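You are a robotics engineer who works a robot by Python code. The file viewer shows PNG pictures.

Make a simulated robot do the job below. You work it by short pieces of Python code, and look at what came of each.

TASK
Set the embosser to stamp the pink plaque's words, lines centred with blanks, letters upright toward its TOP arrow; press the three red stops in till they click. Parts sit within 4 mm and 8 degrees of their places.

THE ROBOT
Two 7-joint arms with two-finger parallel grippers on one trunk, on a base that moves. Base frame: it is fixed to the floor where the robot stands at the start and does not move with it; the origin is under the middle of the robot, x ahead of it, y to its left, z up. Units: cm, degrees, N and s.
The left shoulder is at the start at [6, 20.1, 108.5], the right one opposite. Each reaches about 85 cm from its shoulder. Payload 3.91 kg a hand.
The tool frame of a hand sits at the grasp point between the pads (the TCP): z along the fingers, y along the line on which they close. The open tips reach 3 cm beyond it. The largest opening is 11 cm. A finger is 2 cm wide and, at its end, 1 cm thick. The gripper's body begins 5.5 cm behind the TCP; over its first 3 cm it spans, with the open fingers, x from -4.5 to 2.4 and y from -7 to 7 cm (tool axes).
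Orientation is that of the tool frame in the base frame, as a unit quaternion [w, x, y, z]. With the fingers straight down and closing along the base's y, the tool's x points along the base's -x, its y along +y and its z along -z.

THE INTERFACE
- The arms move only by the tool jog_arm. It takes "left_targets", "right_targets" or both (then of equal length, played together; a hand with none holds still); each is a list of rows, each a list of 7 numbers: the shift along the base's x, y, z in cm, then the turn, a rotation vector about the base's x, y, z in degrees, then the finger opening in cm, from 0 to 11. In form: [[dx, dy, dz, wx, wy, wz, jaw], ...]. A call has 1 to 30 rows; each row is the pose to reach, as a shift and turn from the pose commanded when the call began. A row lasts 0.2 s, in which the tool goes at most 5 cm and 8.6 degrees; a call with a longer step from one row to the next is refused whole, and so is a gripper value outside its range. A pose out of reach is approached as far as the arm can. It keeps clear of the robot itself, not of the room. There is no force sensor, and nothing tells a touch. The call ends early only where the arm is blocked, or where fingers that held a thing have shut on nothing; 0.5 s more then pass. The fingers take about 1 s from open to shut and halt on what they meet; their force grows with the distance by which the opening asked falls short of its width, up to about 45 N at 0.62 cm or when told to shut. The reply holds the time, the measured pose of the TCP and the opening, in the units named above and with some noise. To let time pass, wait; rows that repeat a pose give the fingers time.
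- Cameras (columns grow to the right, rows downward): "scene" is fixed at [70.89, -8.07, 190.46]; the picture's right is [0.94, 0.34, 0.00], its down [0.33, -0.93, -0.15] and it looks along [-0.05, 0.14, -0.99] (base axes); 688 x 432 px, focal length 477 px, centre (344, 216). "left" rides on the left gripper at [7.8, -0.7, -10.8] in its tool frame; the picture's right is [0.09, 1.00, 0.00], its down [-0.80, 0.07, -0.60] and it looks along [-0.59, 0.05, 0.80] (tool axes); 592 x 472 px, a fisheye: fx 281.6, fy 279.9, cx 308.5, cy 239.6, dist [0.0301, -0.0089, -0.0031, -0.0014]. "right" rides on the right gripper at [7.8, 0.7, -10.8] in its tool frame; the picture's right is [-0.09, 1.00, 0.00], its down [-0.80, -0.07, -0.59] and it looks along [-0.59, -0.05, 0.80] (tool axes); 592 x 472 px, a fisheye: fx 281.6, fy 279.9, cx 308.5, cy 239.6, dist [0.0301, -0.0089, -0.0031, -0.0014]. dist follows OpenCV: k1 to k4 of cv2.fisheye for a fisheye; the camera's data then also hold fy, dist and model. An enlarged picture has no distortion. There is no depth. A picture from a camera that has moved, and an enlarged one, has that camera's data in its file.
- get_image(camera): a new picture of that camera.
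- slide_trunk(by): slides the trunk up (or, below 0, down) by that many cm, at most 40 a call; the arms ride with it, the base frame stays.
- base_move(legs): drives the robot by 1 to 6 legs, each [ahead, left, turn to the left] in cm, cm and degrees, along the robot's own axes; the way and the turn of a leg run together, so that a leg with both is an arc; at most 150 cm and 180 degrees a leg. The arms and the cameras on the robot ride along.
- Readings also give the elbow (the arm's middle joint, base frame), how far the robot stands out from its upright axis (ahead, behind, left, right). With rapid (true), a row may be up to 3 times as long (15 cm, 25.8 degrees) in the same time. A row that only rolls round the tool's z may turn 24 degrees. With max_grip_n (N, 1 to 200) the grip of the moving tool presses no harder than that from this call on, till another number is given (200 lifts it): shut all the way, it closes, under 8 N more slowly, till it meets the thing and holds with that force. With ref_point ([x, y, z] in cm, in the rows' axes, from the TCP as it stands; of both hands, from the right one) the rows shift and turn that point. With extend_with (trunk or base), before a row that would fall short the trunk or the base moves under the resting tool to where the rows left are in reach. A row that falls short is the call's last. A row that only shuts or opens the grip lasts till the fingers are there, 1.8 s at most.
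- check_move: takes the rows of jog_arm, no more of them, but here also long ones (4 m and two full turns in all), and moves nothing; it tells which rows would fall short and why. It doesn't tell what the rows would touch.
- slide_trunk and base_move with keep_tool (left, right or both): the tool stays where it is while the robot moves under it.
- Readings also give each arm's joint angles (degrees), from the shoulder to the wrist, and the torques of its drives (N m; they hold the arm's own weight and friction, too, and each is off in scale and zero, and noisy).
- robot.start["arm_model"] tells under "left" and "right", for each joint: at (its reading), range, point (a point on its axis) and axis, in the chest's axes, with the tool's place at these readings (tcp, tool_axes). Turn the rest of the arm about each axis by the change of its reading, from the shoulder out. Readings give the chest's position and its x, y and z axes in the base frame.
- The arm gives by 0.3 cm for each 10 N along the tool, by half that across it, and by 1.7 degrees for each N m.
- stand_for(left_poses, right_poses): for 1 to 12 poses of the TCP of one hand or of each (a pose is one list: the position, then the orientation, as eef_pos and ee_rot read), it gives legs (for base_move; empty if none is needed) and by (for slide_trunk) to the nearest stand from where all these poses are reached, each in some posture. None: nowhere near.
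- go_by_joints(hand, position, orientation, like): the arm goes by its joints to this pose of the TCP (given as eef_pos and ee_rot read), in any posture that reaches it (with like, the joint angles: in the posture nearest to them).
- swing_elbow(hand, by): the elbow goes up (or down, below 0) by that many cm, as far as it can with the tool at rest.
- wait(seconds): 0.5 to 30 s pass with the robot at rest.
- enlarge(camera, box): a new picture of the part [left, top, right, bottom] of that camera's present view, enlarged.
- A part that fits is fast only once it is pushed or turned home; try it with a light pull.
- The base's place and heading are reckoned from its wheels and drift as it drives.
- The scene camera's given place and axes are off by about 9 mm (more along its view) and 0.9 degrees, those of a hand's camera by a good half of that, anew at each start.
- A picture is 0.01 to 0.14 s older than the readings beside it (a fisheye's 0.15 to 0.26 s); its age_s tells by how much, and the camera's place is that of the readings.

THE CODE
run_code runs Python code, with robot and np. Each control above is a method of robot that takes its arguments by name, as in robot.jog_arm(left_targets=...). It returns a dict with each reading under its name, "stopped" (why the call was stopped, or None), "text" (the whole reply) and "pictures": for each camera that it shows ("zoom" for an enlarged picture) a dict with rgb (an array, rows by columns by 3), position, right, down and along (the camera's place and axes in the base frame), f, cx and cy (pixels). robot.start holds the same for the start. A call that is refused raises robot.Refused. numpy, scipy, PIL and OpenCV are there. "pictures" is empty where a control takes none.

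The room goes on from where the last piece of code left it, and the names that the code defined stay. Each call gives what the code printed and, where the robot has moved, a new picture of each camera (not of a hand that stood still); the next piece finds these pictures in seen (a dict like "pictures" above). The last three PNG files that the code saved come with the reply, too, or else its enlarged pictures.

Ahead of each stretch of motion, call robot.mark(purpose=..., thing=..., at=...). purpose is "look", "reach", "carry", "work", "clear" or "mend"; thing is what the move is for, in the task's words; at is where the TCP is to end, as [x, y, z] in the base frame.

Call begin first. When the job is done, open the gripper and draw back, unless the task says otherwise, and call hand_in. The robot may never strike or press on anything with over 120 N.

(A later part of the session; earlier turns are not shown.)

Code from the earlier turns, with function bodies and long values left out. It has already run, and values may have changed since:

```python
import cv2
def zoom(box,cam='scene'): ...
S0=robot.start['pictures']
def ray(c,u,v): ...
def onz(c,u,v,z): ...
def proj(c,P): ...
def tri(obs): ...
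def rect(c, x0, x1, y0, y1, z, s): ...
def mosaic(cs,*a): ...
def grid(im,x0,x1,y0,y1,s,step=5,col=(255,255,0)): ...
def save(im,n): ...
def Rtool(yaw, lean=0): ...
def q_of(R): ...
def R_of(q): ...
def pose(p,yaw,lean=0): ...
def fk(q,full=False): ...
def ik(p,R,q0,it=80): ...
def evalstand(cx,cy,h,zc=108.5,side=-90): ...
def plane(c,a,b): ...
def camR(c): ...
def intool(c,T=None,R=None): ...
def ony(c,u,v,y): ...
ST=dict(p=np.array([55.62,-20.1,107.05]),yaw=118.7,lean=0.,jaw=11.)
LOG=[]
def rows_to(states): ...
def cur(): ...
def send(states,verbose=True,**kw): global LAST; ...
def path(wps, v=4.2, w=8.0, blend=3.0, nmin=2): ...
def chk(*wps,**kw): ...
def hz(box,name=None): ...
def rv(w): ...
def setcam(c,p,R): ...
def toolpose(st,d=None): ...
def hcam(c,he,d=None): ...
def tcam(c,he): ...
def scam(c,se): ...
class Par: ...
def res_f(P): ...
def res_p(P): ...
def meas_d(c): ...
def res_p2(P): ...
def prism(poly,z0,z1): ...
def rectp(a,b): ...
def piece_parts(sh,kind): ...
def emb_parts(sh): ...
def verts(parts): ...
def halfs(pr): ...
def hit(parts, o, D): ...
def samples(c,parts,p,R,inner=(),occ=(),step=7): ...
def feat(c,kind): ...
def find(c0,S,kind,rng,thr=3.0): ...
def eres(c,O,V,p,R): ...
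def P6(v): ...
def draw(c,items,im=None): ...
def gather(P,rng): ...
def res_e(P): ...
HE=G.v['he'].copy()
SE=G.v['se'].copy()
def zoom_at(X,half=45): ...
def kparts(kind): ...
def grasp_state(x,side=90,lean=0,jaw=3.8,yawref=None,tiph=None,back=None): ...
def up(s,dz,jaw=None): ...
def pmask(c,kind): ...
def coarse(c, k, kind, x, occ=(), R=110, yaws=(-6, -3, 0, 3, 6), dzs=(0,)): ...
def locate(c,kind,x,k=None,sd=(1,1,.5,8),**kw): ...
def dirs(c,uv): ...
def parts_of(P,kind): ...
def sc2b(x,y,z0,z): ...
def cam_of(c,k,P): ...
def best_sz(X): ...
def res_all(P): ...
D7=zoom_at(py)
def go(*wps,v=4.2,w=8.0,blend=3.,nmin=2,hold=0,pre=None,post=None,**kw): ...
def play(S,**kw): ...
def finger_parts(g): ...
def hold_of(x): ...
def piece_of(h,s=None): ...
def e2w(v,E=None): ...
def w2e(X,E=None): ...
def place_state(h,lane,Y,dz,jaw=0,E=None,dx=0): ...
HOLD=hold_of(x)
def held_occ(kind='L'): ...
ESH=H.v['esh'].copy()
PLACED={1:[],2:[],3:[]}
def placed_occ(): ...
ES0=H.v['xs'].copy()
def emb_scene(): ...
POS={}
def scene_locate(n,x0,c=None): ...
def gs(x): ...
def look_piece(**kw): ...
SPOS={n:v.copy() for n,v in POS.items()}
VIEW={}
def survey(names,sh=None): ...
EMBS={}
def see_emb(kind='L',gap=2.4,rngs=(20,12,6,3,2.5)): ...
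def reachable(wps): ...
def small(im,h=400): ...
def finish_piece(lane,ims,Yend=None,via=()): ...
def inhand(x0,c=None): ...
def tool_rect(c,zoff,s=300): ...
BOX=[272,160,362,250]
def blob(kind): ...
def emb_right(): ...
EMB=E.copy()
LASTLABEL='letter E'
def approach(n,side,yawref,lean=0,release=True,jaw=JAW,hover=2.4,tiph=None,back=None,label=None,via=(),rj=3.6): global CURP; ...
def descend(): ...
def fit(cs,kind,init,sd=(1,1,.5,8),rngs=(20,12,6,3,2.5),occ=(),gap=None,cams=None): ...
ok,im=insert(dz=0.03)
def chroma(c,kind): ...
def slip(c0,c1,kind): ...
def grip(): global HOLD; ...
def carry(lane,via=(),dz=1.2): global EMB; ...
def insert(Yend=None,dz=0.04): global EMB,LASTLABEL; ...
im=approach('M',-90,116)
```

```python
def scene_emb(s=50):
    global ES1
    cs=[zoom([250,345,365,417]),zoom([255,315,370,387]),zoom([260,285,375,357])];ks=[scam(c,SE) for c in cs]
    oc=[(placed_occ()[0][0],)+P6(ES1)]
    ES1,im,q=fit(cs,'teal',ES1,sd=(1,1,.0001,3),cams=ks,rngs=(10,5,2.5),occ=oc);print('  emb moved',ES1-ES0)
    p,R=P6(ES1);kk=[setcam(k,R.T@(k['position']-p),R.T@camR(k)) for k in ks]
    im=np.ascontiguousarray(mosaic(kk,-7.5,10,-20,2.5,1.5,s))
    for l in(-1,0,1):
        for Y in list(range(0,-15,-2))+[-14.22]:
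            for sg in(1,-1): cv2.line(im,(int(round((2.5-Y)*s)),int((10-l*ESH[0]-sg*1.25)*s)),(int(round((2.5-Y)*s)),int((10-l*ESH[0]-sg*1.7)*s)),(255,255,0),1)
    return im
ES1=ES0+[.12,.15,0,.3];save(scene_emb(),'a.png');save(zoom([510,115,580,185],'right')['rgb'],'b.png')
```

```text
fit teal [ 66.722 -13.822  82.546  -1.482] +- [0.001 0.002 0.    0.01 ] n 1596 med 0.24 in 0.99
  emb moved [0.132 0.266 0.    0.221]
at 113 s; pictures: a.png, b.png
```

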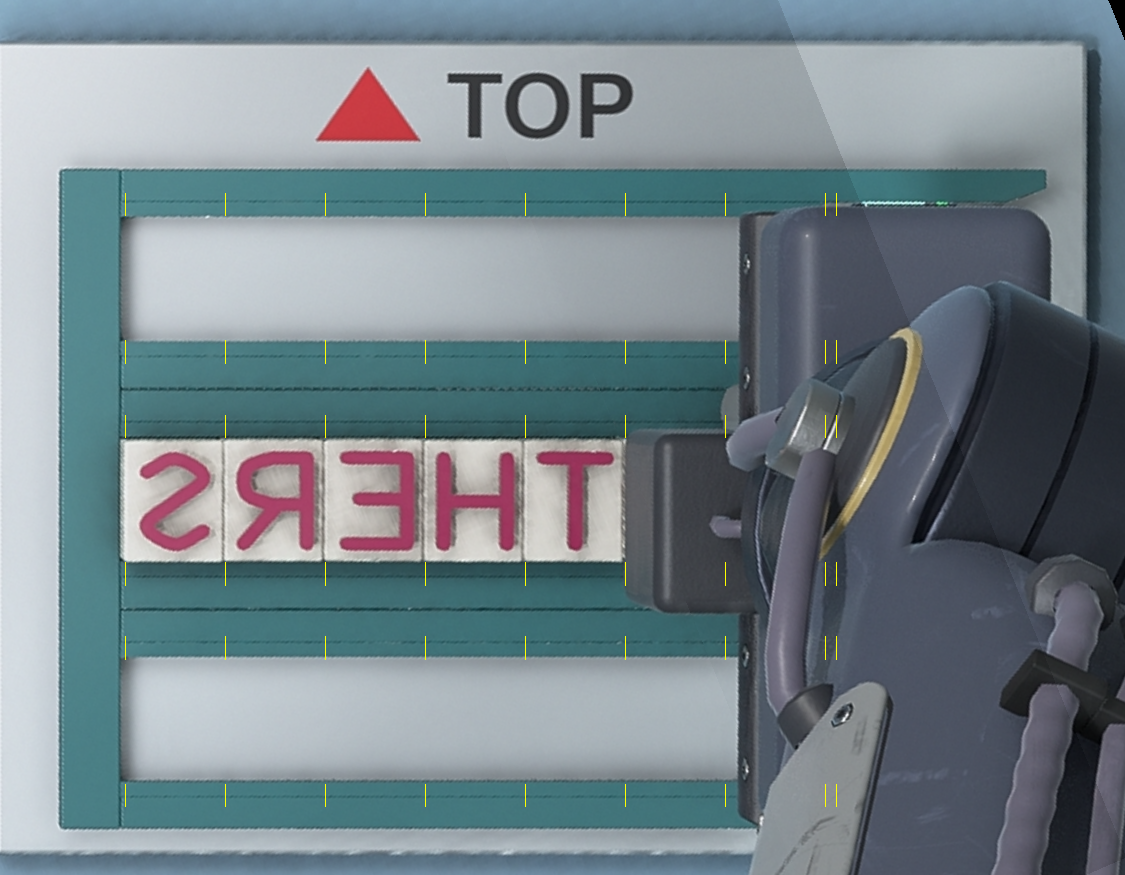

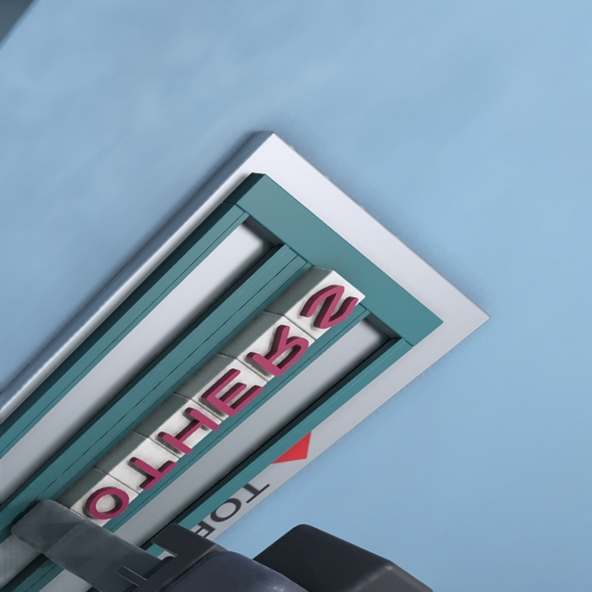

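```python
im=approach('b1b',-90,246);HV_b1b=hz([150,20,470,290]);save(survey(['A2','D','P2','b2b']),'d.png');RIM1=zoom_at(POS['A2'][:3]+[0,2,1],60);RIM1b=zoom_at(POS['P2'][:3]+[0,2,1],60)
finish_piece(1,[im])
```

```text
b1b scene fit b1 [ 78.387  35.409  82.15  -23.89 ] +- [0.004 0.004 0.    0.296] n 92 med 0.49 in 0.91
t 118.8 n 21 cmd [ 78.    34.57  88.55 245.95   0.     3.6 ] dp [-0.1   0.05  0.11] dw [-0.19  0.29  0.13] gap 3.6 
   q [67.0, 33.8, -42.8, 86.5, 33.9, 51.3, 8.6] tq [-0.66, -14.28, -2.93, -4.9, 0.1, -0.04, -0.03] chest 108.37
 fit b1 [ 78.125  34.843  82.17  -23.965] +- [0.001 0.003 0.007 0.05 ] n 288 med 0.26 in 0.91
  shift [ 0.044  0.092 -0.08   0.085] to grasp [ 0.045  0.092 -2.48   0.085]
A2 fit L [  84.073   34.959   82.17  -108.739] +- [0.002 0.002 0.003 0.086] n 118 med 0.23 in 0.97
D fit L [  78.513   29.975   82.171 -149.436] +- [0.001 0.001 0.003 0.048] n 199 med 0.2 in 1.0
P2 fit L [70.727 37.955 82.171 48.442] +- [0.002 0.002 0.003 0.087] n 211 med 0.61 in 0.88
b2b fit b2 [91.168 30.564 82.172 63.945] +- [0.003 0.001 0.003 0.06 ] n 244 med 0.39 in 0.73
t 120.2 n 6 cmd [ 78.04  34.66  86.07 246.03   0.     3.6 ] dp [0.07 0.03 0.06] dw [-0.19  0.29 -0.12] gap 3.6 
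   q [68.8, 36.9, -40.9, 86.1, 36.0, 48.8, 7.3] tq [-0.09, -14.95, -3.19, -4.62, 0.04, 0.05, -0.03] chest 108.37
 fit b1 [ 78.158  34.946  82.224 -23.87 ] +- [0.001 0.003 0.005 0.045] n 311 med 0.25 in 0.81
  shift [0.032 0.103 0.054 0.096] to grasp [0.033 0.103 0.054 0.096]
  gap 2.29
 fit b1 [ 78.146  34.898  82.201 336.103] +- [0.004 0.004 0.007 0.048] n 175 med 0.23 in 0.99
  hold [-0.006 -0.307  3.846] [ 0.003 -0.259  3.869] -90.07
  y mismatch 0.059
t 126.9 n 23 cmd [ 70.72 -32.95  87.64 268.63   0.     0.  ] dp [0.01 0.13 0.07] dw [-0.08 -0.08 -0.09] gap 2.29 
   q [-18.7, 63.5, -53.2, 74.2, 32.5, 55.4, 120.6] tq [-8.94, -15.13, -2.97, -4.81, 0.08, -0.09, -0.01] chest 108.56
 fit teal [ 66.577 -13.594  82.636  -1.188] +- [0.009 0.005 0.008 0.024] n 235 med 0.41 in 0.91
  emb change [-0.142  0.114  0.042  0.083] piece in emb [  4.555 -19.018   1.158]
  slip px [0 1] 0.54
t 128.8 n 9 cmd [ 70.74 -26.73  86.52 268.71   0.     0.  ] dp [-0.01  0.17  0.14] dw [-0.08 -0.08 -0.17] gap 2.29 
   q [-18.1, 58.0, -52.8, 87.2, 32.7, 47.2, 112.9] tq [-7.9, -13.48, -3.16, -4.63, -0.01, 0.05, 0.04] chest 108.56
 fit teal [ 66.572 -13.435  82.6    -1.052] +- [0.009 0.003 0.005 0.022] n 273 med 0.39 in 0.77
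  emb change [-0.005  0.159 -0.036  0.136] piece in emb [  4.416 -12.969   0.076]
INSERTED
at 129 s; pictures: scene, left, b.png, c.png, a.png
```

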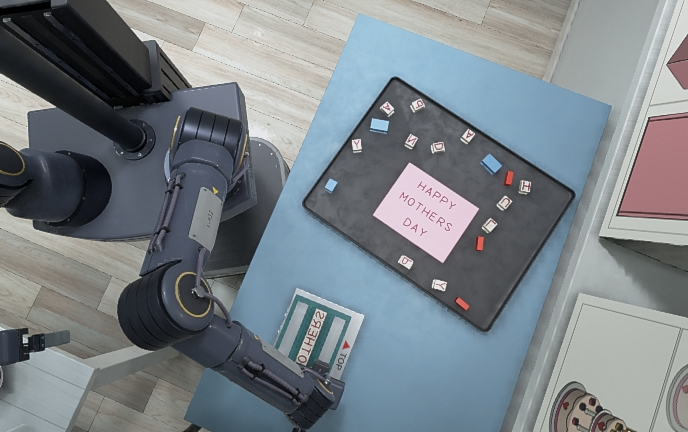

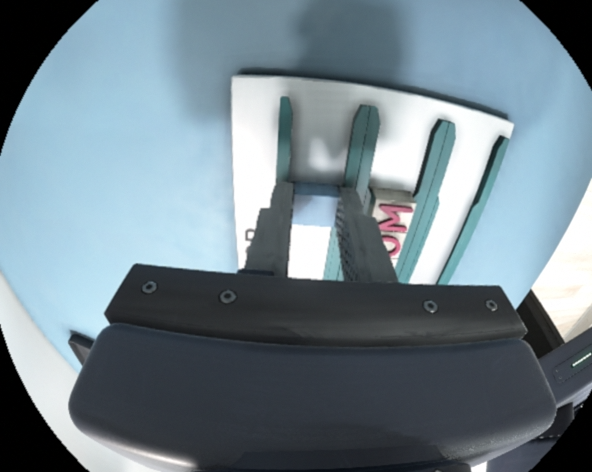

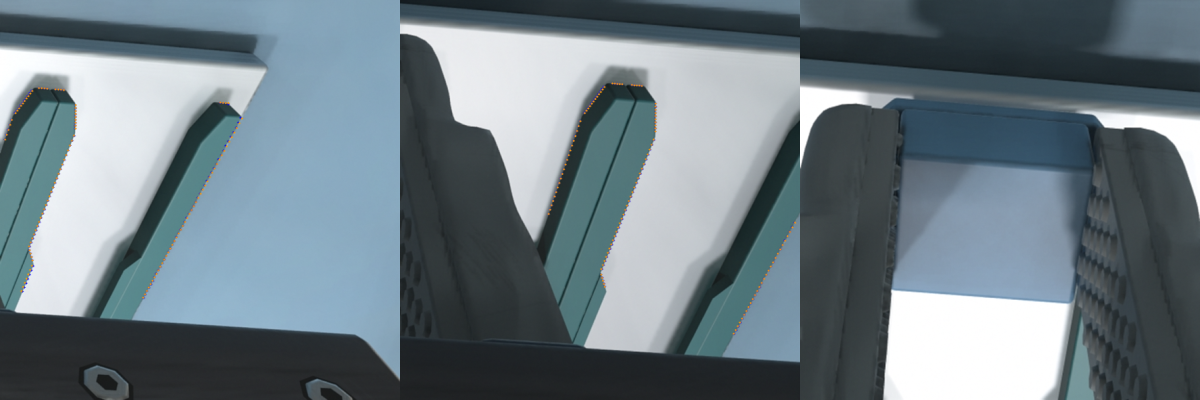

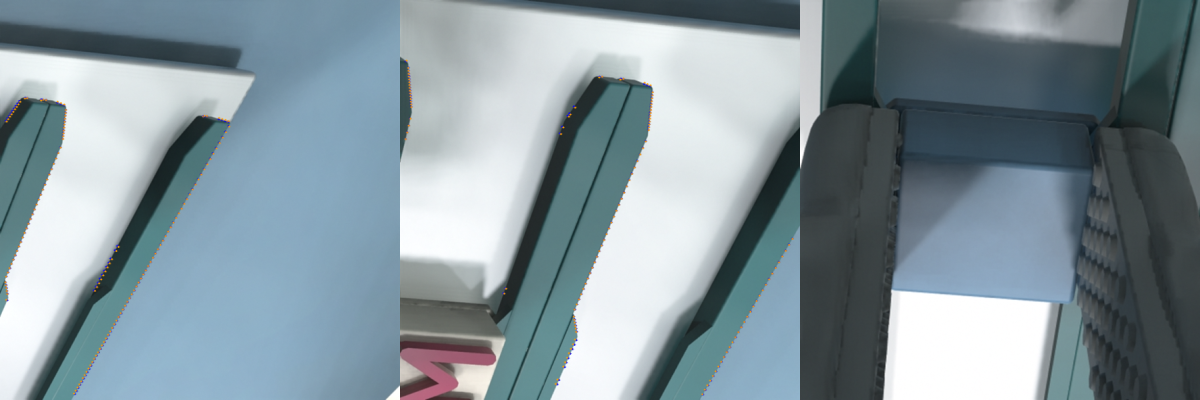

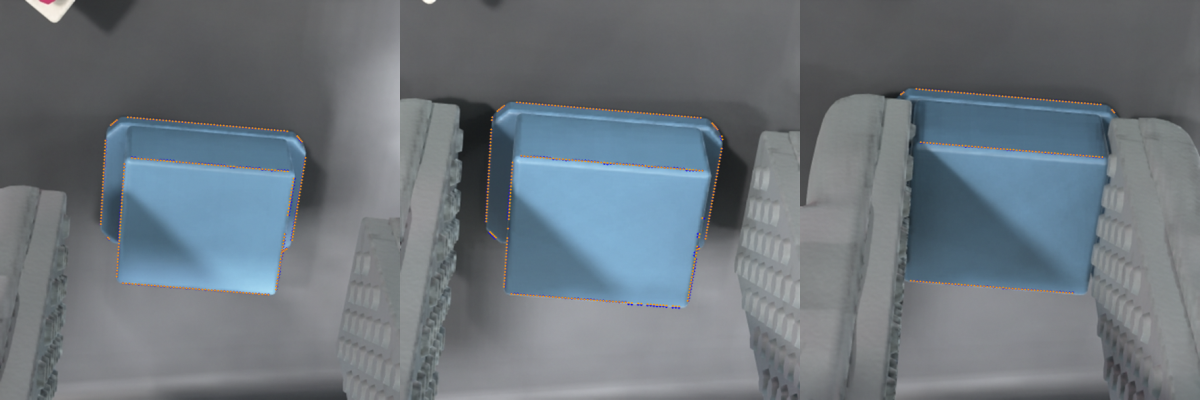

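```python
im=approach('Y1',-90,276);finish_piece(1,[im])
```

```text
Y1 scene fit L [89.272  0.701 82.15   5.992] +- [0.004 0.004 0.    0.25 ] n 112 med 0.38 in 0.77
t 133.1 n 14 cmd [ 89.04   0.27  88.55 276.21   0.     3.6 ] dp [-0.12  0.06  0.  ] dw [-0.33  0.14 -0.05] gap 3.61 
   q [20.2, 47.1, -54.1, 77.2, 32.2, 55.1, 84.6] tq [-6.45, -14.52, -3.4, -5.23, -0.02, 0.04, 0.05] chest 108.41
 fit L [89.023  0.449 82.237  5.819] +- [0.001 0.003 0.007 0.052] n 281 med 0.45 in 0.8
  shift [ 0.    -0.024 -0.013 -0.395] to grasp [-0.001 -0.024 -2.413 -0.395]
t 134.4 n 6 cmd [ 89.04   0.25  86.14 275.82   0.     3.6 ] dp [-0.09  0.09  0.14] dw [-0.09  0.08 -0.07] gap 3.61 
   q [22.0, 49.5, -52.2, 77.1, 33.6, 52.7, 83.5] tq [-6.4, -15.1, -3.25, -4.47, 0.02, -0.04, 0.0] chest 108.41
 fit L [89.002  0.593 82.209  5.896] +- [0.001 0.003 0.005 0.047] n 267 med 0.28 in 0.79
  shift [-0.021  0.144 -0.028  0.076] to grasp [-0.021  0.144 -0.028  0.076]
  gap 2.31
 fit L [ 89.02    0.509  82.314 365.597] +- [0.004 0.004 0.007 0.054] n 149 med 0.02 in 0.95
  hold [-0.006 -0.346  3.928] [-0.002 -0.26   3.823] -89.78
  y mismatch 0.035
t 139.7 n 15 cmd [ 70.61 -32.89  87.76 268.71   0.     0.  ] dp [0.02 0.05 0.03] dw [-0.08  0.08  0.15] gap 2.31 
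   q [-18.8, 63.5, -53.1, 74.2, 32.2, 55.6, 121.3] tq [-8.61, -14.53, -2.88, -5.38, 0.09, -0.1, -0.05] chest 108.59
 fit teal [ 66.656 -13.467  82.6    -1.197] +- [0.01  0.005 0.008 0.024] n 260 med 0.47 in 0.83
  emb change [ 0.08   0.127 -0.037 -0.009] piece in emb [  4.364 -19.028   1.237]
  slip px [0 0] 0.7
t 141.6 n 9 cmd [ 70.81 -26.67  86.57 268.7    0.     0.  ] dp [-0.03  0.08  0.07] dw [-0.08  0.08  0.16] gap 2.31 
   q [-18.4, 58.7, -53.9, 86.8, 33.8, 47.9, 112.6] tq [-8.17, -13.66, -3.48, -4.53, -0.03, 0.01, 0.01] chest 108.61
 fit teal [ 66.691 -12.902  82.644  -1.094] +- [0.011 0.003 0.007 0.026] n 234 med 0.69 in 0.6
  emb change [0.034 0.565 0.045 0.103] piece in emb [  4.391 -13.373  -0.005]
CHECK insert
at 142 s; pictures: scene, b.png, c.png, a.png
```

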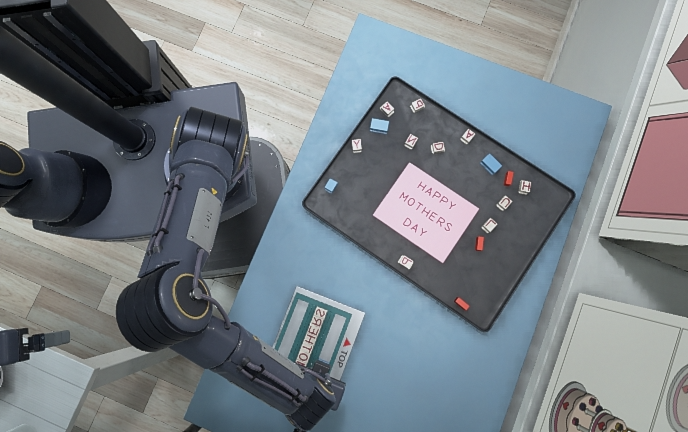

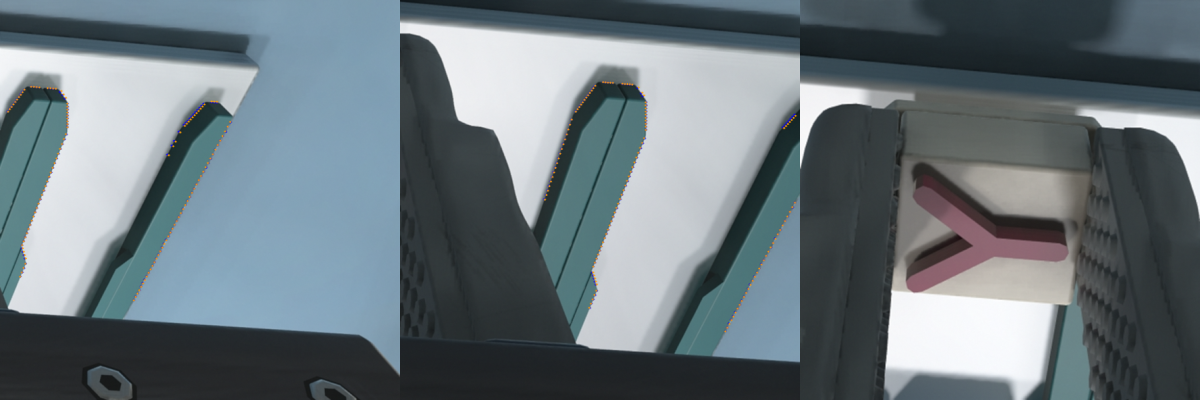

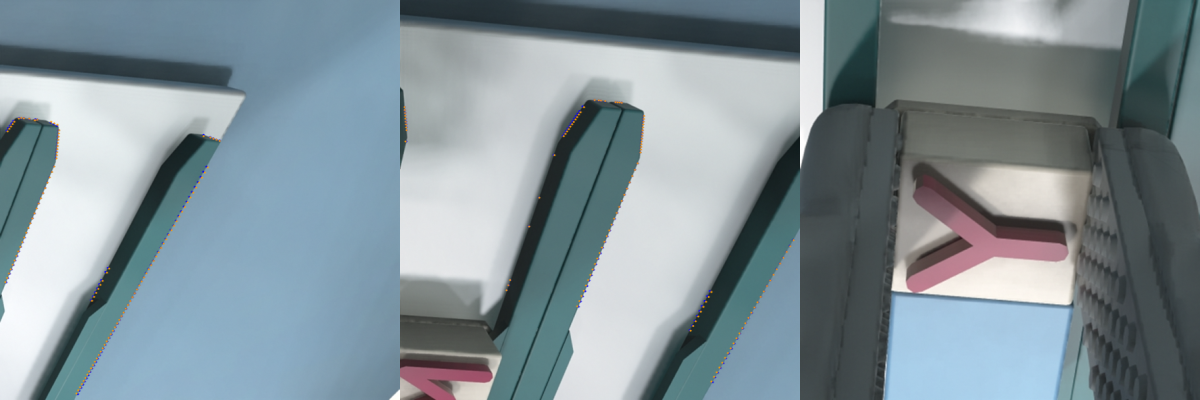

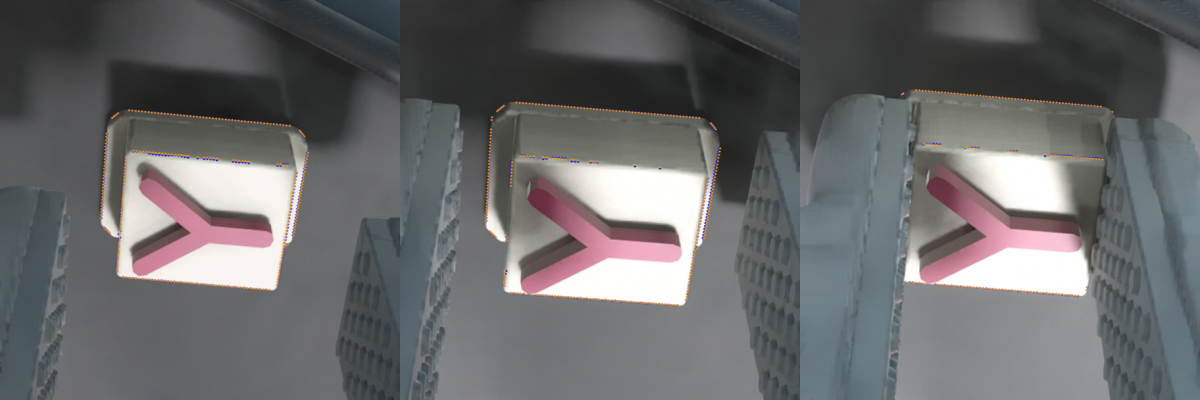

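```python
old=ES1.copy();ES1=ES1+[0,.5,0,0];save(scene_emb(),'a.png');print(ES1-old)
for l in LOG[-14:]: print(l['s'].round(2),l['dp'].round(2),l['tq'])
```

```text
fit teal [ 66.6   -13.266  82.546  -0.62 ] +- [0.002 0.002 0.    0.016] n 815 med 0.23 in 1.0
  emb moved [ 0.011  0.822 -0.     1.083]
[-0.121  0.557 -0.     0.862]
[ 66.25 -32.98  87.59 268.6    0.     0.  ] [-0.05  0.04  0.14] [-7.78, -13.47, -2.92, -4.66, 0.07, -0.13, -0.03]
[ 66.42 -26.79  86.55 268.63   0.     0.  ] [-0.09  0.01  0.15] [-8.17, -12.37, -3.75, -3.94, -0.14, -0.16, 0.06]
[ 66.42 -26.79  86.55 268.63   0.     3.6 ] [-0.07  0.04  0.19] [-8.06, -12.08, -2.95, -4.51, 0.0, 0.05, 0.07]
[ 78.    34.57  88.55 245.95   0.     3.6 ] [-0.1   0.05  0.11] [-0.66, -14.28, -2.93, -4.9, 0.1, -0.04, -0.03]
[ 78.04  34.66  86.07 246.03   0.     3.6 ] [0.07 0.03 0.06] [-0.09, -14.95, -3.19, -4.62, 0.04, 0.05, -0.03]
[ 78.04  34.66  86.07 246.03   0.     0.  ] [-0.02  0.02  0.03] [-0.87, -14.43, -3.49, -4.59, -0.02, 0.05, 0.05]
[ 70.72 -32.95  87.64 268.63   0.     0.  ] [0.01 0.13 0.07] [-8.94, -15.13, -2.97, -4.81, 0.08, -0.09, -0.01]
[ 70.74 -26.73  86.52 268.71   0.     0.  ] [-0.01  0.17  0.14] [-7.9, -13.48, -3.16, -4.63, -0.01, 0.05, 0.04]
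[ 70.74 -26.73  86.52 268.71   0.     3.6 ] [0.01 0.2  0.17] [-8.18, -13.47, -2.93, -4.6, 0.03, -0.01, 0.02]
[ 89.04   0.27  88.55 276.21   0.     3.6 ] [-0.12  0.06  0.  ] [-6.45, -14.52, -3.4, -5.23, -0.02, 0.04, 0.05]
[ 89.04   0.25  86.14 275.82   0.     3.6 ] [-0.09  0.09  0.14] [-6.4, -15.1, -3.25, -4.47, 0.02, -0.04, 0.0]
[ 89.04   0.25  86.14 275.82   0.     0.  ] [-0.05  0.05  0.15] [-6.54, -14.36, -3.27, -5.04, 0.01, 0.02, 0.05]
[ 70.61 -32.89  87.76 268.71   0.     0.  ] [0.02 0.05 0.03] [-8.61, -14.53, -2.88, -5.38, 0.09, -0.1, -0.05]
[ 70.81 -26.67  86.57 268.7    0.     0.  ] [-0.03  0.08  0.07] [-8.17, -13.66, -3.48, -4.53, -0.03, 0.01, 0.01]
at 142 s; pictures: a.png
```

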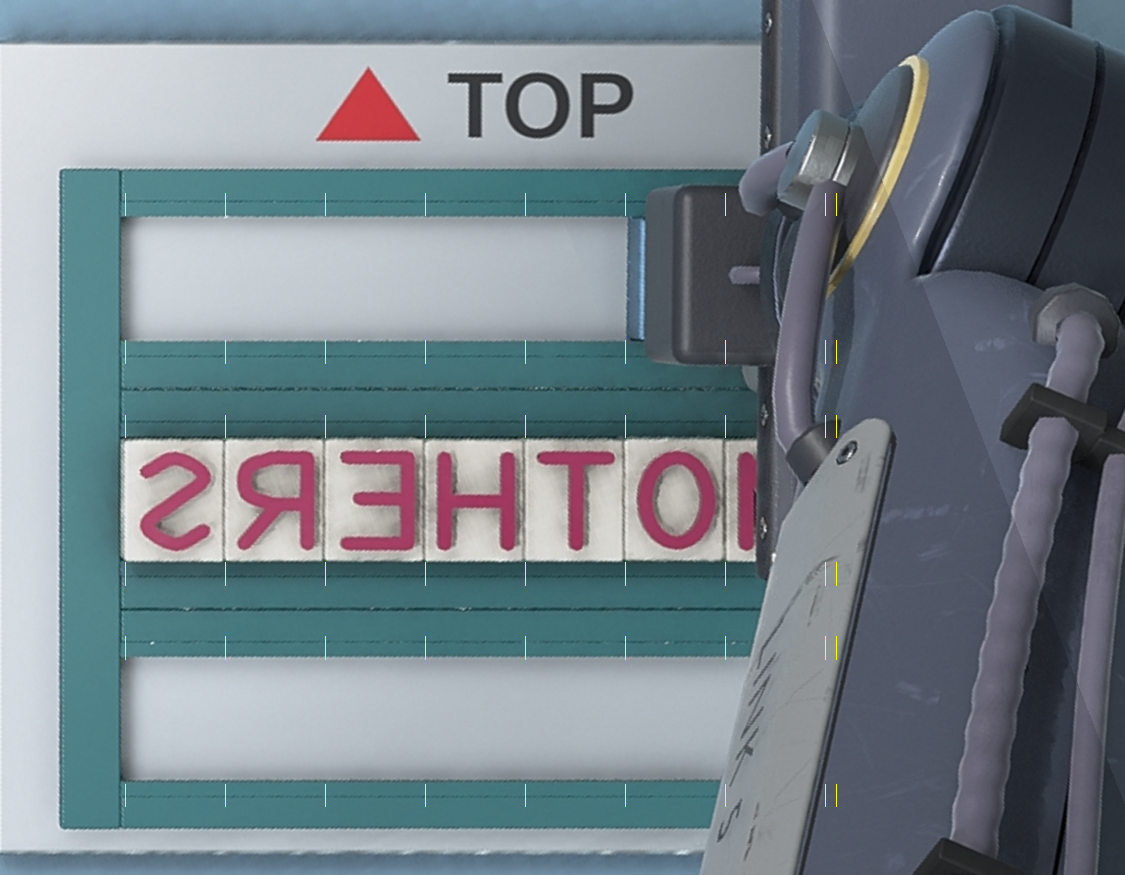

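```python
def see_emb(kind='L',gap=2.4,rngs=(20,12,6,3,2.5)):
    back=np.sin(np.radians(ST['yaw']))<0
    if not back: cs=[hz([230,60,400,230]),hz([170,20,470,220])]
    else:
        xl=w2e(ST['p'])[0];ws=[w*ESH[0] for w in(-1.45,-.5,.5,1.45) if abs(w*ESH[0]-xl)>3.5]
        cs=[zoom_at(e2w([w,-15.8,.3]),55) for w in ws]+[hz([255,170,375,290])]
    E,im,q=fit(cs,'teal',EMB,occ=(held_occ(kind) if kind else [])+placed_occ(),gap=gap,rngs=rngs,sd=(1,1,.5,.03) if back else (1,1,.5,8))
    print('  emb change',E-EMB, 'piece in emb',w2e(piece_of(HOLD),E) if kind else '');return E,im,q
def refresh():
    global EMB,TOPIM
    TOPIM=scene_emb();EMB=np.r_[ES1[:2]+[-.04,.08],82.57,ES1[3]+.1]
_carry=carry
def carry(lane,via=(),dz=1.2):
    refresh();return _carry(lane,via,dz)
_insert=insert
def insert(Yend=None,dz=-0.02): return _insert(Yend,dz)
im=approach('P1',90,259);finish_piece(1,[im])
```

```text
P1 scene fit L [ 80.557   2.871  82.15  168.793] +- [0.003 0.003 0.    0.21 ] n 124 med 0.25 in 0.99
t 145.4 n 14 cmd [ 80.45   2.95  88.55 258.74   0.     3.6 ] dp [0.17 0.16 0.08] dw [0.18 0.15 0.23] gap 3.62 
   q [15.0, 36.0, -52.8, 99.4, 26.5, 41.6, 65.2] tq [-4.11, -11.6, -2.0, -3.94, 0.07, -0.1, -0.04] chest 108.53
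 fit L [ 80.299   2.612  82.346 168.767] +- [0.001 0.003 0.006 0.05 ] n 286 med 0.26 in 0.9
  shift [-0.115 -0.144  0.096  0.026] to grasp [-0.115 -0.144 -2.304  0.026]
t 146.7 n 6 cmd [ 80.34   2.81  86.25 258.77   0.     3.6 ] dp [0.09 0.04 0.1 ] dw [0.18 0.15 0.2 ] gap 3.62 
   q [17.4, 38.5, -50.2, 99.5, 28.6, 38.8, 63.8] tq [-5.09, -12.15, -2.29, -3.75, 0.03, -0.05, 0.0] chest 108.53
 fit L [ 80.311   2.699  82.224 168.812] +- [0.001 0.003 0.007 0.05 ] n 253 med 0.48 in 0.86
  shift [ 0.013  0.087 -0.122  0.045] to grasp [ 0.013  0.087 -0.122  0.045]
  gap 2.29
 fit L [ 80.311   2.633  82.286 168.865] +- [0.002 0.005 0.01  0.055] n 140 med 0.27 in 0.84
  hold [ 0.006 -0.112  4.022] [ 0.008 -0.177  3.96 ] 89.9
  y mismatch -0.036
 fit teal [ 66.599 -13.264  82.546  -0.613] +- [0.002 0.002 0.    0.008] n 1446 med 0.23 in 0.97
  emb moved [ 0.009  0.824 -0.     1.09 ]
t 153.7 n 27 cmd [ 70.83 -32.27  87.79  89.39   0.     0.  ] dp [-0.13  0.08  0.08] dw [-0.16  0.16  0.29] gap 2.29 
   q [1.7, 51.3, -13.0, 75.5, -12.2, 51.1, -31.2] tq [-8.93, -14.9, 0.98, -5.4, 0.0, -0.04, 0.05] chest 108.42
 fit teal [ 66.562 -13.228  82.537  -0.732] +- [0.004 0.005 0.004 0.017] n 562 med 0.25 in 0.99
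  emb change [ 0.003 -0.043 -0.033 -0.219] piece in emb [  4.506 -18.839   1.233]
  slip px [0 0] 0.85
t 155.6 n 9 cmd [ 70.84 -26.23  86.54  89.17   0.     0.  ] dp [-0.11  0.09  0.26] dw [-0.16  0.16 -0.14] gap 2.29 
   q [5.0, 45.6, -13.9, 87.8, -13.8, 43.2, -34.3] tq [-6.13, -13.09, 0.78, -3.76, -0.03, 0.24, -0.04] chest 108.42
 fit teal [ 66.503 -13.054  82.509  -0.455] +- [0.003 0.024 0.003 0.018] n 386 med 0.25 in 0.97
  emb change [-0.059  0.174 -0.027  0.277] piece in emb [  4.437 -12.995   0.007]
INSERTED
at 156 s; pictures: scene, left, b.png, c.png, a.png
```

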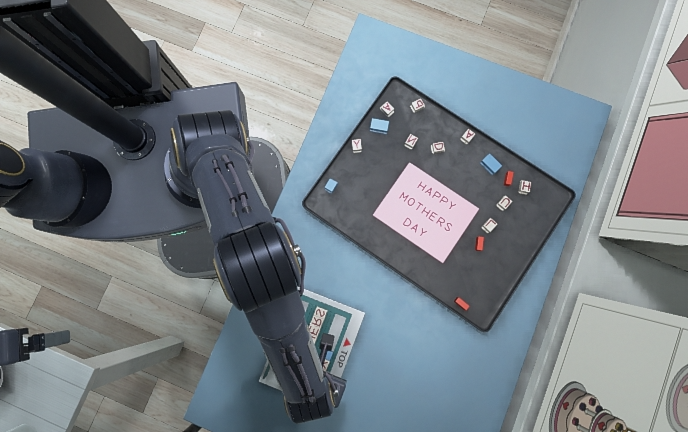

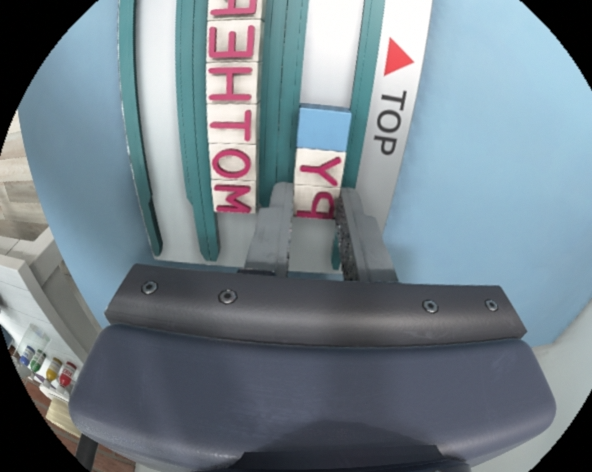

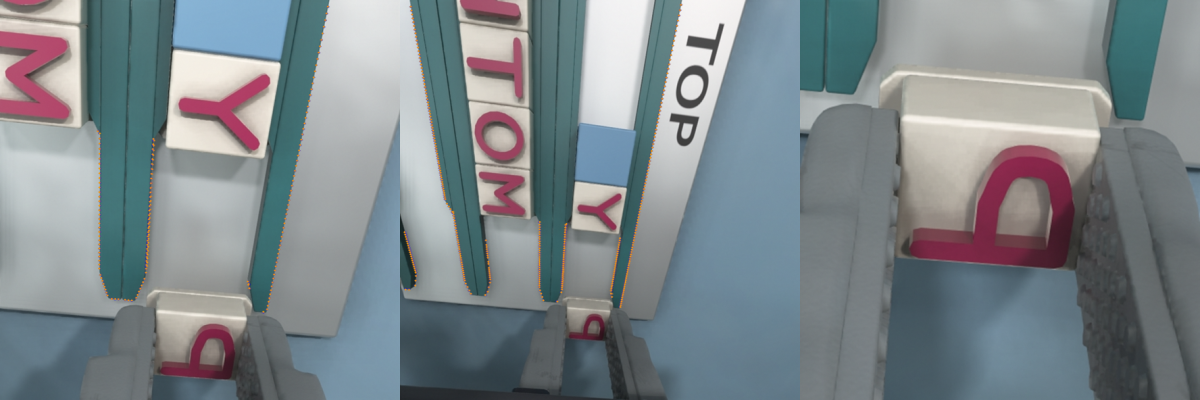

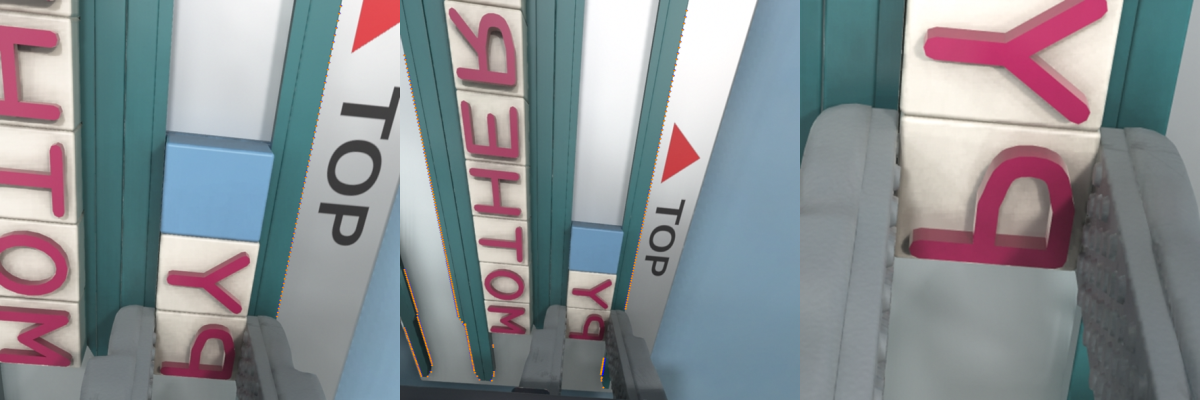

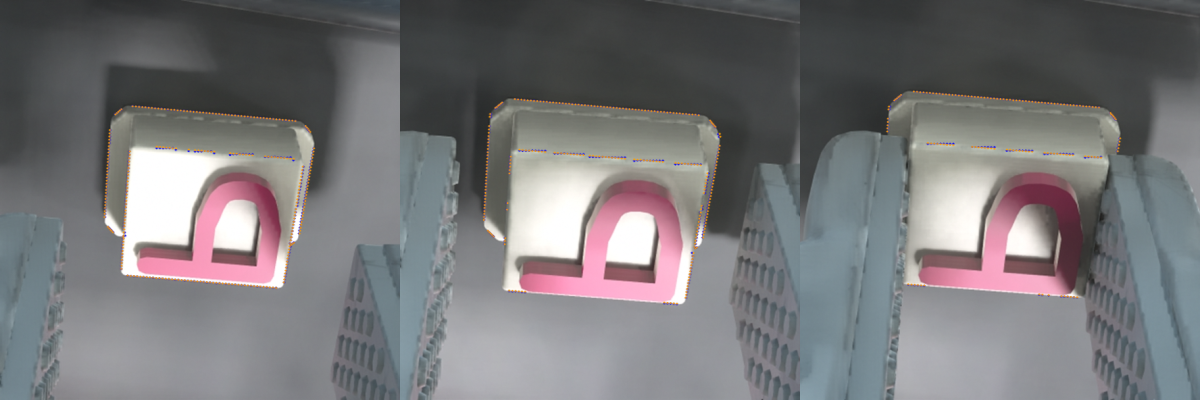

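```python
def rim_profile(k,P,n,name):
    # rays in the vertical plane across the rim: colour against (offset at z=82.2, slope)
    s=np.arange(-1,7,.02);t=np.cross([0,0,1],n);out=[]
    X=P[None,None]+s[None,:,None]*n+np.arange(-3,3,.02)[:,None,None]*t;uv=proj(k,X.reshape(-1,3)).reshape(X.shape[0],-1,2).astype(np.float32)
    im=cv2.remap(np.ascontiguousarray(k['rgb']),uv[...,0],uv[...,1],cv2.INTER_CUBIC);im=(255*(im/255.)**.6).astype(np.uint8)
    for j in range(0,400,50): cv2.line(im,(j,0),(j,15),(255,255,0));cv2.putText(im,str(j//50-1),(j,28),0,.4,(255,255,0))
    o=k['position']-P;print(name,'cam s',round(o@n,2),'h',round(o[2],2));return im
n=np.array([np.cos(np.radians(75.6)),np.sin(np.radians(75.6)),0])
u,v=proj(scam(S0['scene'],SE),SPOS['A2'][:3])[0];cA=zoom([u-48,v-36,u+48,v+24]);u,v=proj(scam(S0['scene'],SE),SPOS['P2'][:3])[0];cP=zoom([u-48,v-36,u+48,v+24])
ims=[rim_profile(scam(cA,SE),SPOS['A2'][:3],n,'sA'),rim_profile(hcam(RIM1,HE),POS['A2'][:3],n,'hA'),rim_profile(scam(cP,SE),SPOS['P2'][:3],n,'sP'),rim_profile(hcam(RIM1b,HE),POS['P2'][:3],n,'hP')]
n2=np.array([np.cos(np.radians(165.6)),np.sin(np.radians(165.6)),0]);u,v=proj(scam(S0['scene'],SE),SPOS['Y2'][:3])[0];cY=zoom([u-48,v-30,u+48,v+30])
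ims+=[rim_profile(scam(cY,SE),SPOS['Y2'][:3],n2,'sY'),rim_profile(hcam(D7,HE),np.array([60.697,23.977,82.265]),n2,'hY')]
save(np.hstack([np.vstack(ims[i:i+2]) for i in(0,2,4)]),'a.png')
```

```text
sA cam s -44.28 h 108.3
hA cam s -9.33 h 17.09
sP cam s -43.89 h 108.3
hP cam s -8.92 h 17.09
sY cam s -17.05 h 108.3
hY cam s -5.92 h 14.3
at 156 s; pictures: a.png
```

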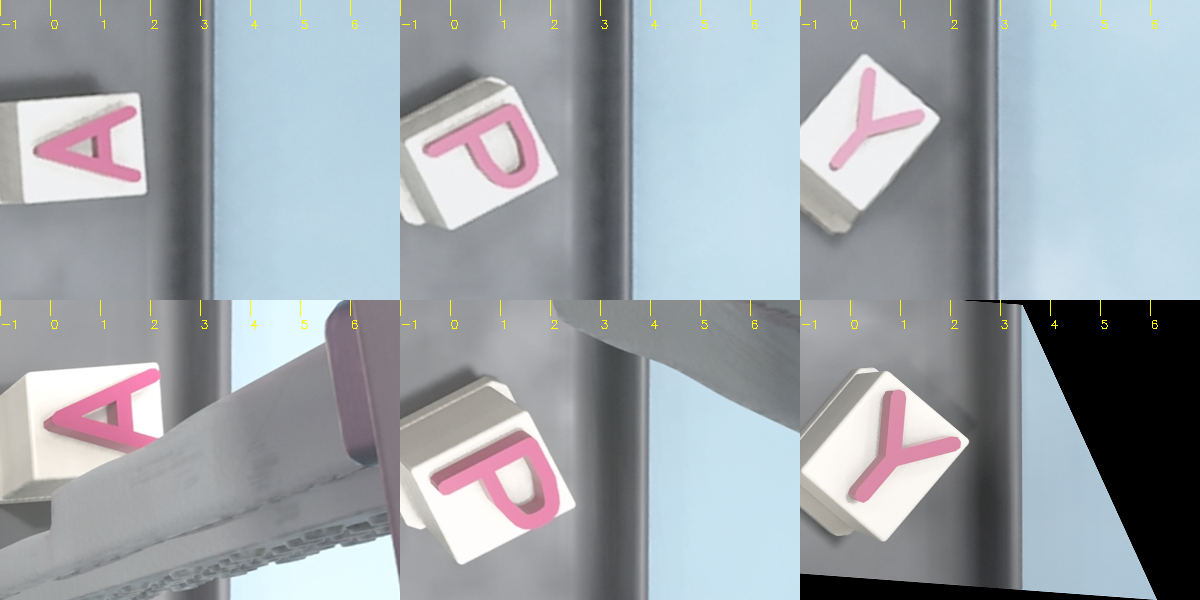

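```python
def gs(x):
    C=CURP;g=grasp_state(x,C['side'],C['lean'],C['jaw'],None,C['tiph'],C['back']);g[:3]+=rv([0,0,x[3]])@[C.get('inw',0),0,0];return g
def descend():
    C=CURP;g=gs(C['x'])
    if C.get('inw',0):
        g0=g.copy();g0[:3]-=rv([0,0,C['x'][3]])@[C['inw'],0,0];go(up(g0,1.4),up(g0,.45),up(g,.25),g,v=.7,blend=.4,hold=2)
    else: go(up(g,1.4),g,v=1.8,blend=.6,hold=2)
    im=look_piece()
    d=gs(CURP['x'])-cur();ok=np.linalg.norm(d[:2])<.35 and abs(d[2])<.25 and abs(d[3])<3 and CURP['q'][0]>90
    return ok,im
POS['P2'][2]=82.22
im=approach('P2',90,138,jaw=3.2);CURP['inw']=-.2;save(survey(['A1']),'d.png');finish_piece(1,[im])
```

```text
P2 scene fit L [70.925 38.557 82.15  48.287] +- [0.005 0.005 0.    0.274] n 68 med 0.26 in 0.99
t 161.6 n 22 cmd [ 70.88  37.82  88.52 138.44   0.     3.2 ] dp [-0.11  0.2   0.01] dw [-0.04 -0.11 -0.13] gap 3.33 
   q [84.5, 26.8, -27.7, 95.4, 26.8, 43.8, -104.8] tq [0.95, -14.19, -2.31, -4.38, 0.01, -0.02, 0.02] chest 108.49
 fit L [70.823 37.809 82.292 48.303] +- [0.002 0.002 0.007 0.049] n 292 med 0.25 in 0.96
  shift [ 0.096 -0.146  0.072 -0.139] to grasp [ 0.096 -0.147 -2.328 -0.139]
A1 fit L [ 64.441  34.541  82.321 -26.235] +- [0.001 0.001 0.003 0.051] n 247 med 0.24 in 0.96
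t 163.3 n 8 cmd [ 70.84  37.53  86.19 138.3    0.     3.2 ] dp [-0.12  0.15  0.02] dw [-0.15 -0.07  0.12] gap 3.33 
   q [85.3, 29.5, -26.2, 95.9, 28.6, 40.8, -105.9] tq [0.81, -14.22, -2.35, -4.16, 0.02, -0.03, 0.03] chest 108.49
 fit L [70.858 37.827 82.223 48.143] +- [0.002 0.002 0.006 0.039] n 277 med 0.23 in 0.89
  shift [ 0.035  0.018 -0.068 -0.16 ] to grasp [ 0.034  0.018 -0.068 -0.16 ]
  gap 2.32
 fit L [70.668 37.676 82.156 48.623] +- [0.005 0.003 0.012 0.055] n 162 med 0.3 in 0.9
  hold [ 0.006 -0.186  3.968] [ 0.001 -0.227  4.035] 89.68
  y mismatch -0.073
 fit teal [ 66.599 -13.261  82.546  -0.613] +- [0.002 0.002 0.    0.008] n 1448 med 0.24 in 0.96
  emb moved [ 0.009  0.827 -0.     1.089]
t 169.9 n 23 cmd [ 70.83 -32.38  87.74  89.39   0.     0.  ] dp [-0.03 -0.12  0.15] dw [0.08 0.24 0.21] gap 2.32 
   q [1.2, 51.8, -13.8, 74.9, -11.2, 51.3, -31.9] tq [-8.28, -15.59, 1.07, -5.34, 0.01, -0.05, -0.03] chest 108.47
 fit teal [ 66.596 -13.016  82.564  -0.719] +- [0.004 0.004 0.004 0.017] n 552 med 0.25 in 0.97
  emb change [ 0.038  0.165 -0.006 -0.206] piece in emb [  4.47  -19.049   1.206]
  slip px [0 0] 0.88
t 171.8 n 9 cmd [ 70.88 -26.13  86.51  89.18   0.     0.  ] dp [0.01 0.08 0.21] dw [ 0.16 -0.16 -0.15] gap 2.32 
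   q [4.2, 45.8, -15.0, 87.7, -13.0, 43.0, -34.7] tq [-6.05, -12.14, -0.38, -2.65, -0.2, 0.23, 0.08] chest 108.48
 fit teal [ 66.489 -12.964  82.529  -0.377] +- [0.003 0.025 0.003 0.019] n 374 med 0.22 in 0.98
  emb change [-0.107  0.052 -0.035  0.342] piece in emb [  4.469 -12.878   0.015]
INSERTED
at 172 s; pictures: scene, b.png, c.png, a.png
```

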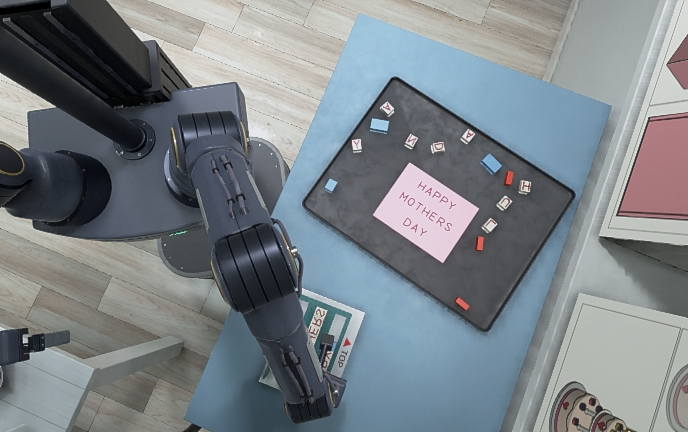

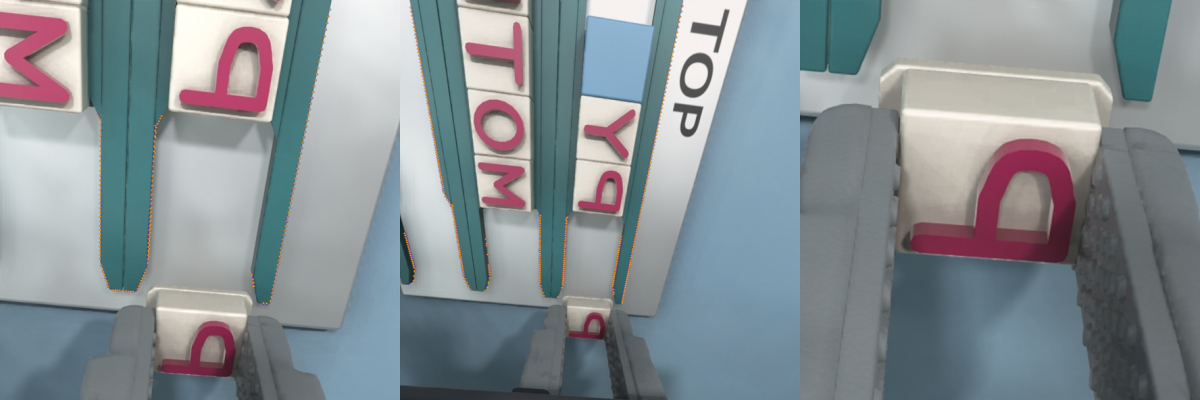

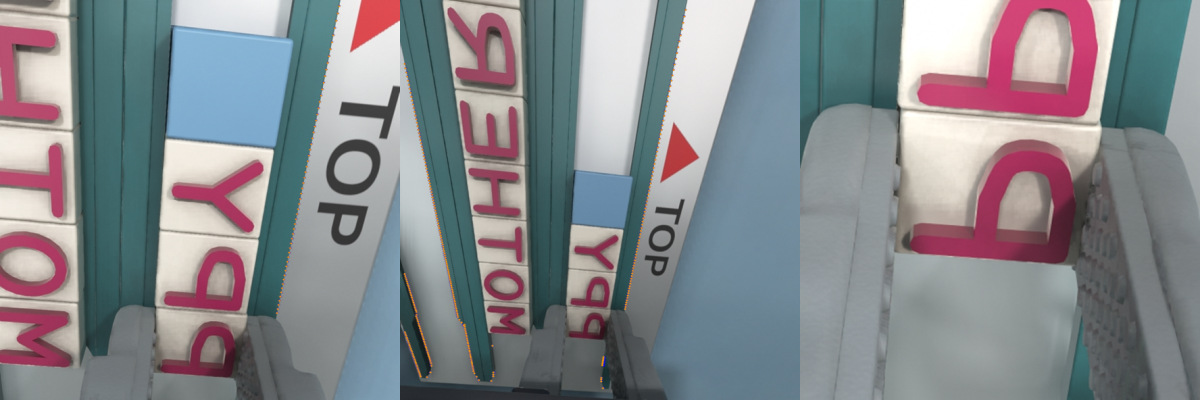

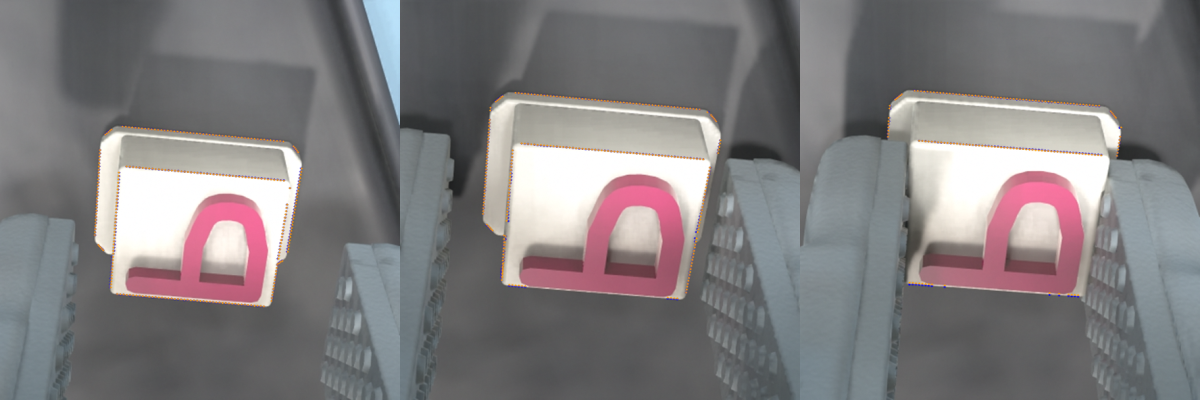

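```python
POS['A2'][2]=82.22
im=approach('A2',-90,161,jaw=3.1,tiph=.95);CURP['inw']=.35;finish_piece(1,[im])
```

```text
A2 scene fit L [  84.357   35.52    82.15  -108.609] +- [0.004 0.006 0.    0.267] n 60 med 0.26 in 1.0
t 177.2 n 21 cmd [ 83.88  35.02  88.57 161.26   0.     3.1 ] dp [0.02 0.15 0.01] dw [ 0.09 -0.13 -0.37] gap 3.31 
   q [75.5, 37.3, -28.4, 72.3, 23.2, 55.2, -63.9] tq [-0.76, -16.91, -2.35, -5.07, 0.0, -0.07, 0.01] chest 108.61
 fit L [  84.094   34.855   82.254 -108.406] +- [0.003 0.001 0.007 0.047] n 286 med 0.25 in 0.99
  shift [ 0.021 -0.104  0.034  0.332] to grasp [ 0.021 -0.105 -2.366  0.332]
t 178.9 n 8 cmd [ 83.79  34.59  86.2  161.59   0.     3.1 ] dp [-0.07  0.43  0.36] dw [ 0.62  0.25 -0.01] gap 3.05 
   q [75.4, 39.4, -28.2, 72.7, 23.6, 52.5, -63.1] tq [-2.85, -13.25, -0.1, -3.74, 0.35, 0.26, 0.05] chest 108.62
 fit L [  84.103   34.626   82.02  -108.367] +- [0.003 0.001 0.005 0.043] n 316 med 0.26 in 0.86
  shift [ 0.009 -0.229 -0.234  0.039] to grasp [ 0.01  -0.23  -0.234  0.039]
  gap 2.32
 fit L [ 84.037  34.497  82.105 251.952] +- [0.004 0.003 0.007 0.056] n 176 med 0.23 in 0.82
  hold [-0.006 -0.282  4.184] [-0.01  -0.259  4.099] -90.36
  y mismatch -0.018
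 fit teal [ 66.612 -13.25   82.546  -0.5  ] +- [0.002 0.002 0.    0.008] n 1437 med 0.23 in 0.97
  emb moved [ 0.023  0.838 -0.     1.202]
t 184.5 n 23 cmd [ 70.87 -32.4   87.95 269.5    0.     0.  ] dp [-0.09 -0.04  0.04] dw [-0.08  0.08 -0.07] gap 2.32 
   q [-20.0, 64.3, -56.5, 74.9, 35.9, 56.5, 119.2] tq [-8.8, -14.98, -3.7, -4.71, 0.01, -0.05, -0.04] chest 108.52
 fit teal [ 66.6   -13.026  82.692  -0.31 ] +- [0.009 0.005 0.008 0.024] n 246 med 0.52 in 0.74
  emb change [0.028 0.144 0.122 0.091] piece in emb [  4.381 -19.051   1.078]
  slip px [0 0] 0.46
t 186.4 n 9 cmd [ 70.96 -26.15  86.86 269.59   0.     0.  ] dp [0.06 0.17 0.09] dw [-0.24  0.08 -0.24] gap 2.32 
   q [-19.8, 59.7, -57.3, 87.8, 37.8, 49.0, 109.7] tq [-8.59, -12.94, -3.64, -4.53, -0.04, 0.09, 0.07] chest 108.59
 fit teal [ 66.613 -12.539  82.556  -0.262] +- [0.008 0.012 0.005 0.028] n 168 med 0.74 in 0.63
  emb change [ 0.013  0.487 -0.136  0.047] piece in emb [  4.417 -13.291   0.116]
CHECK insert
at 186 s; pictures: scene, left, b.png, c.png, a.png
```

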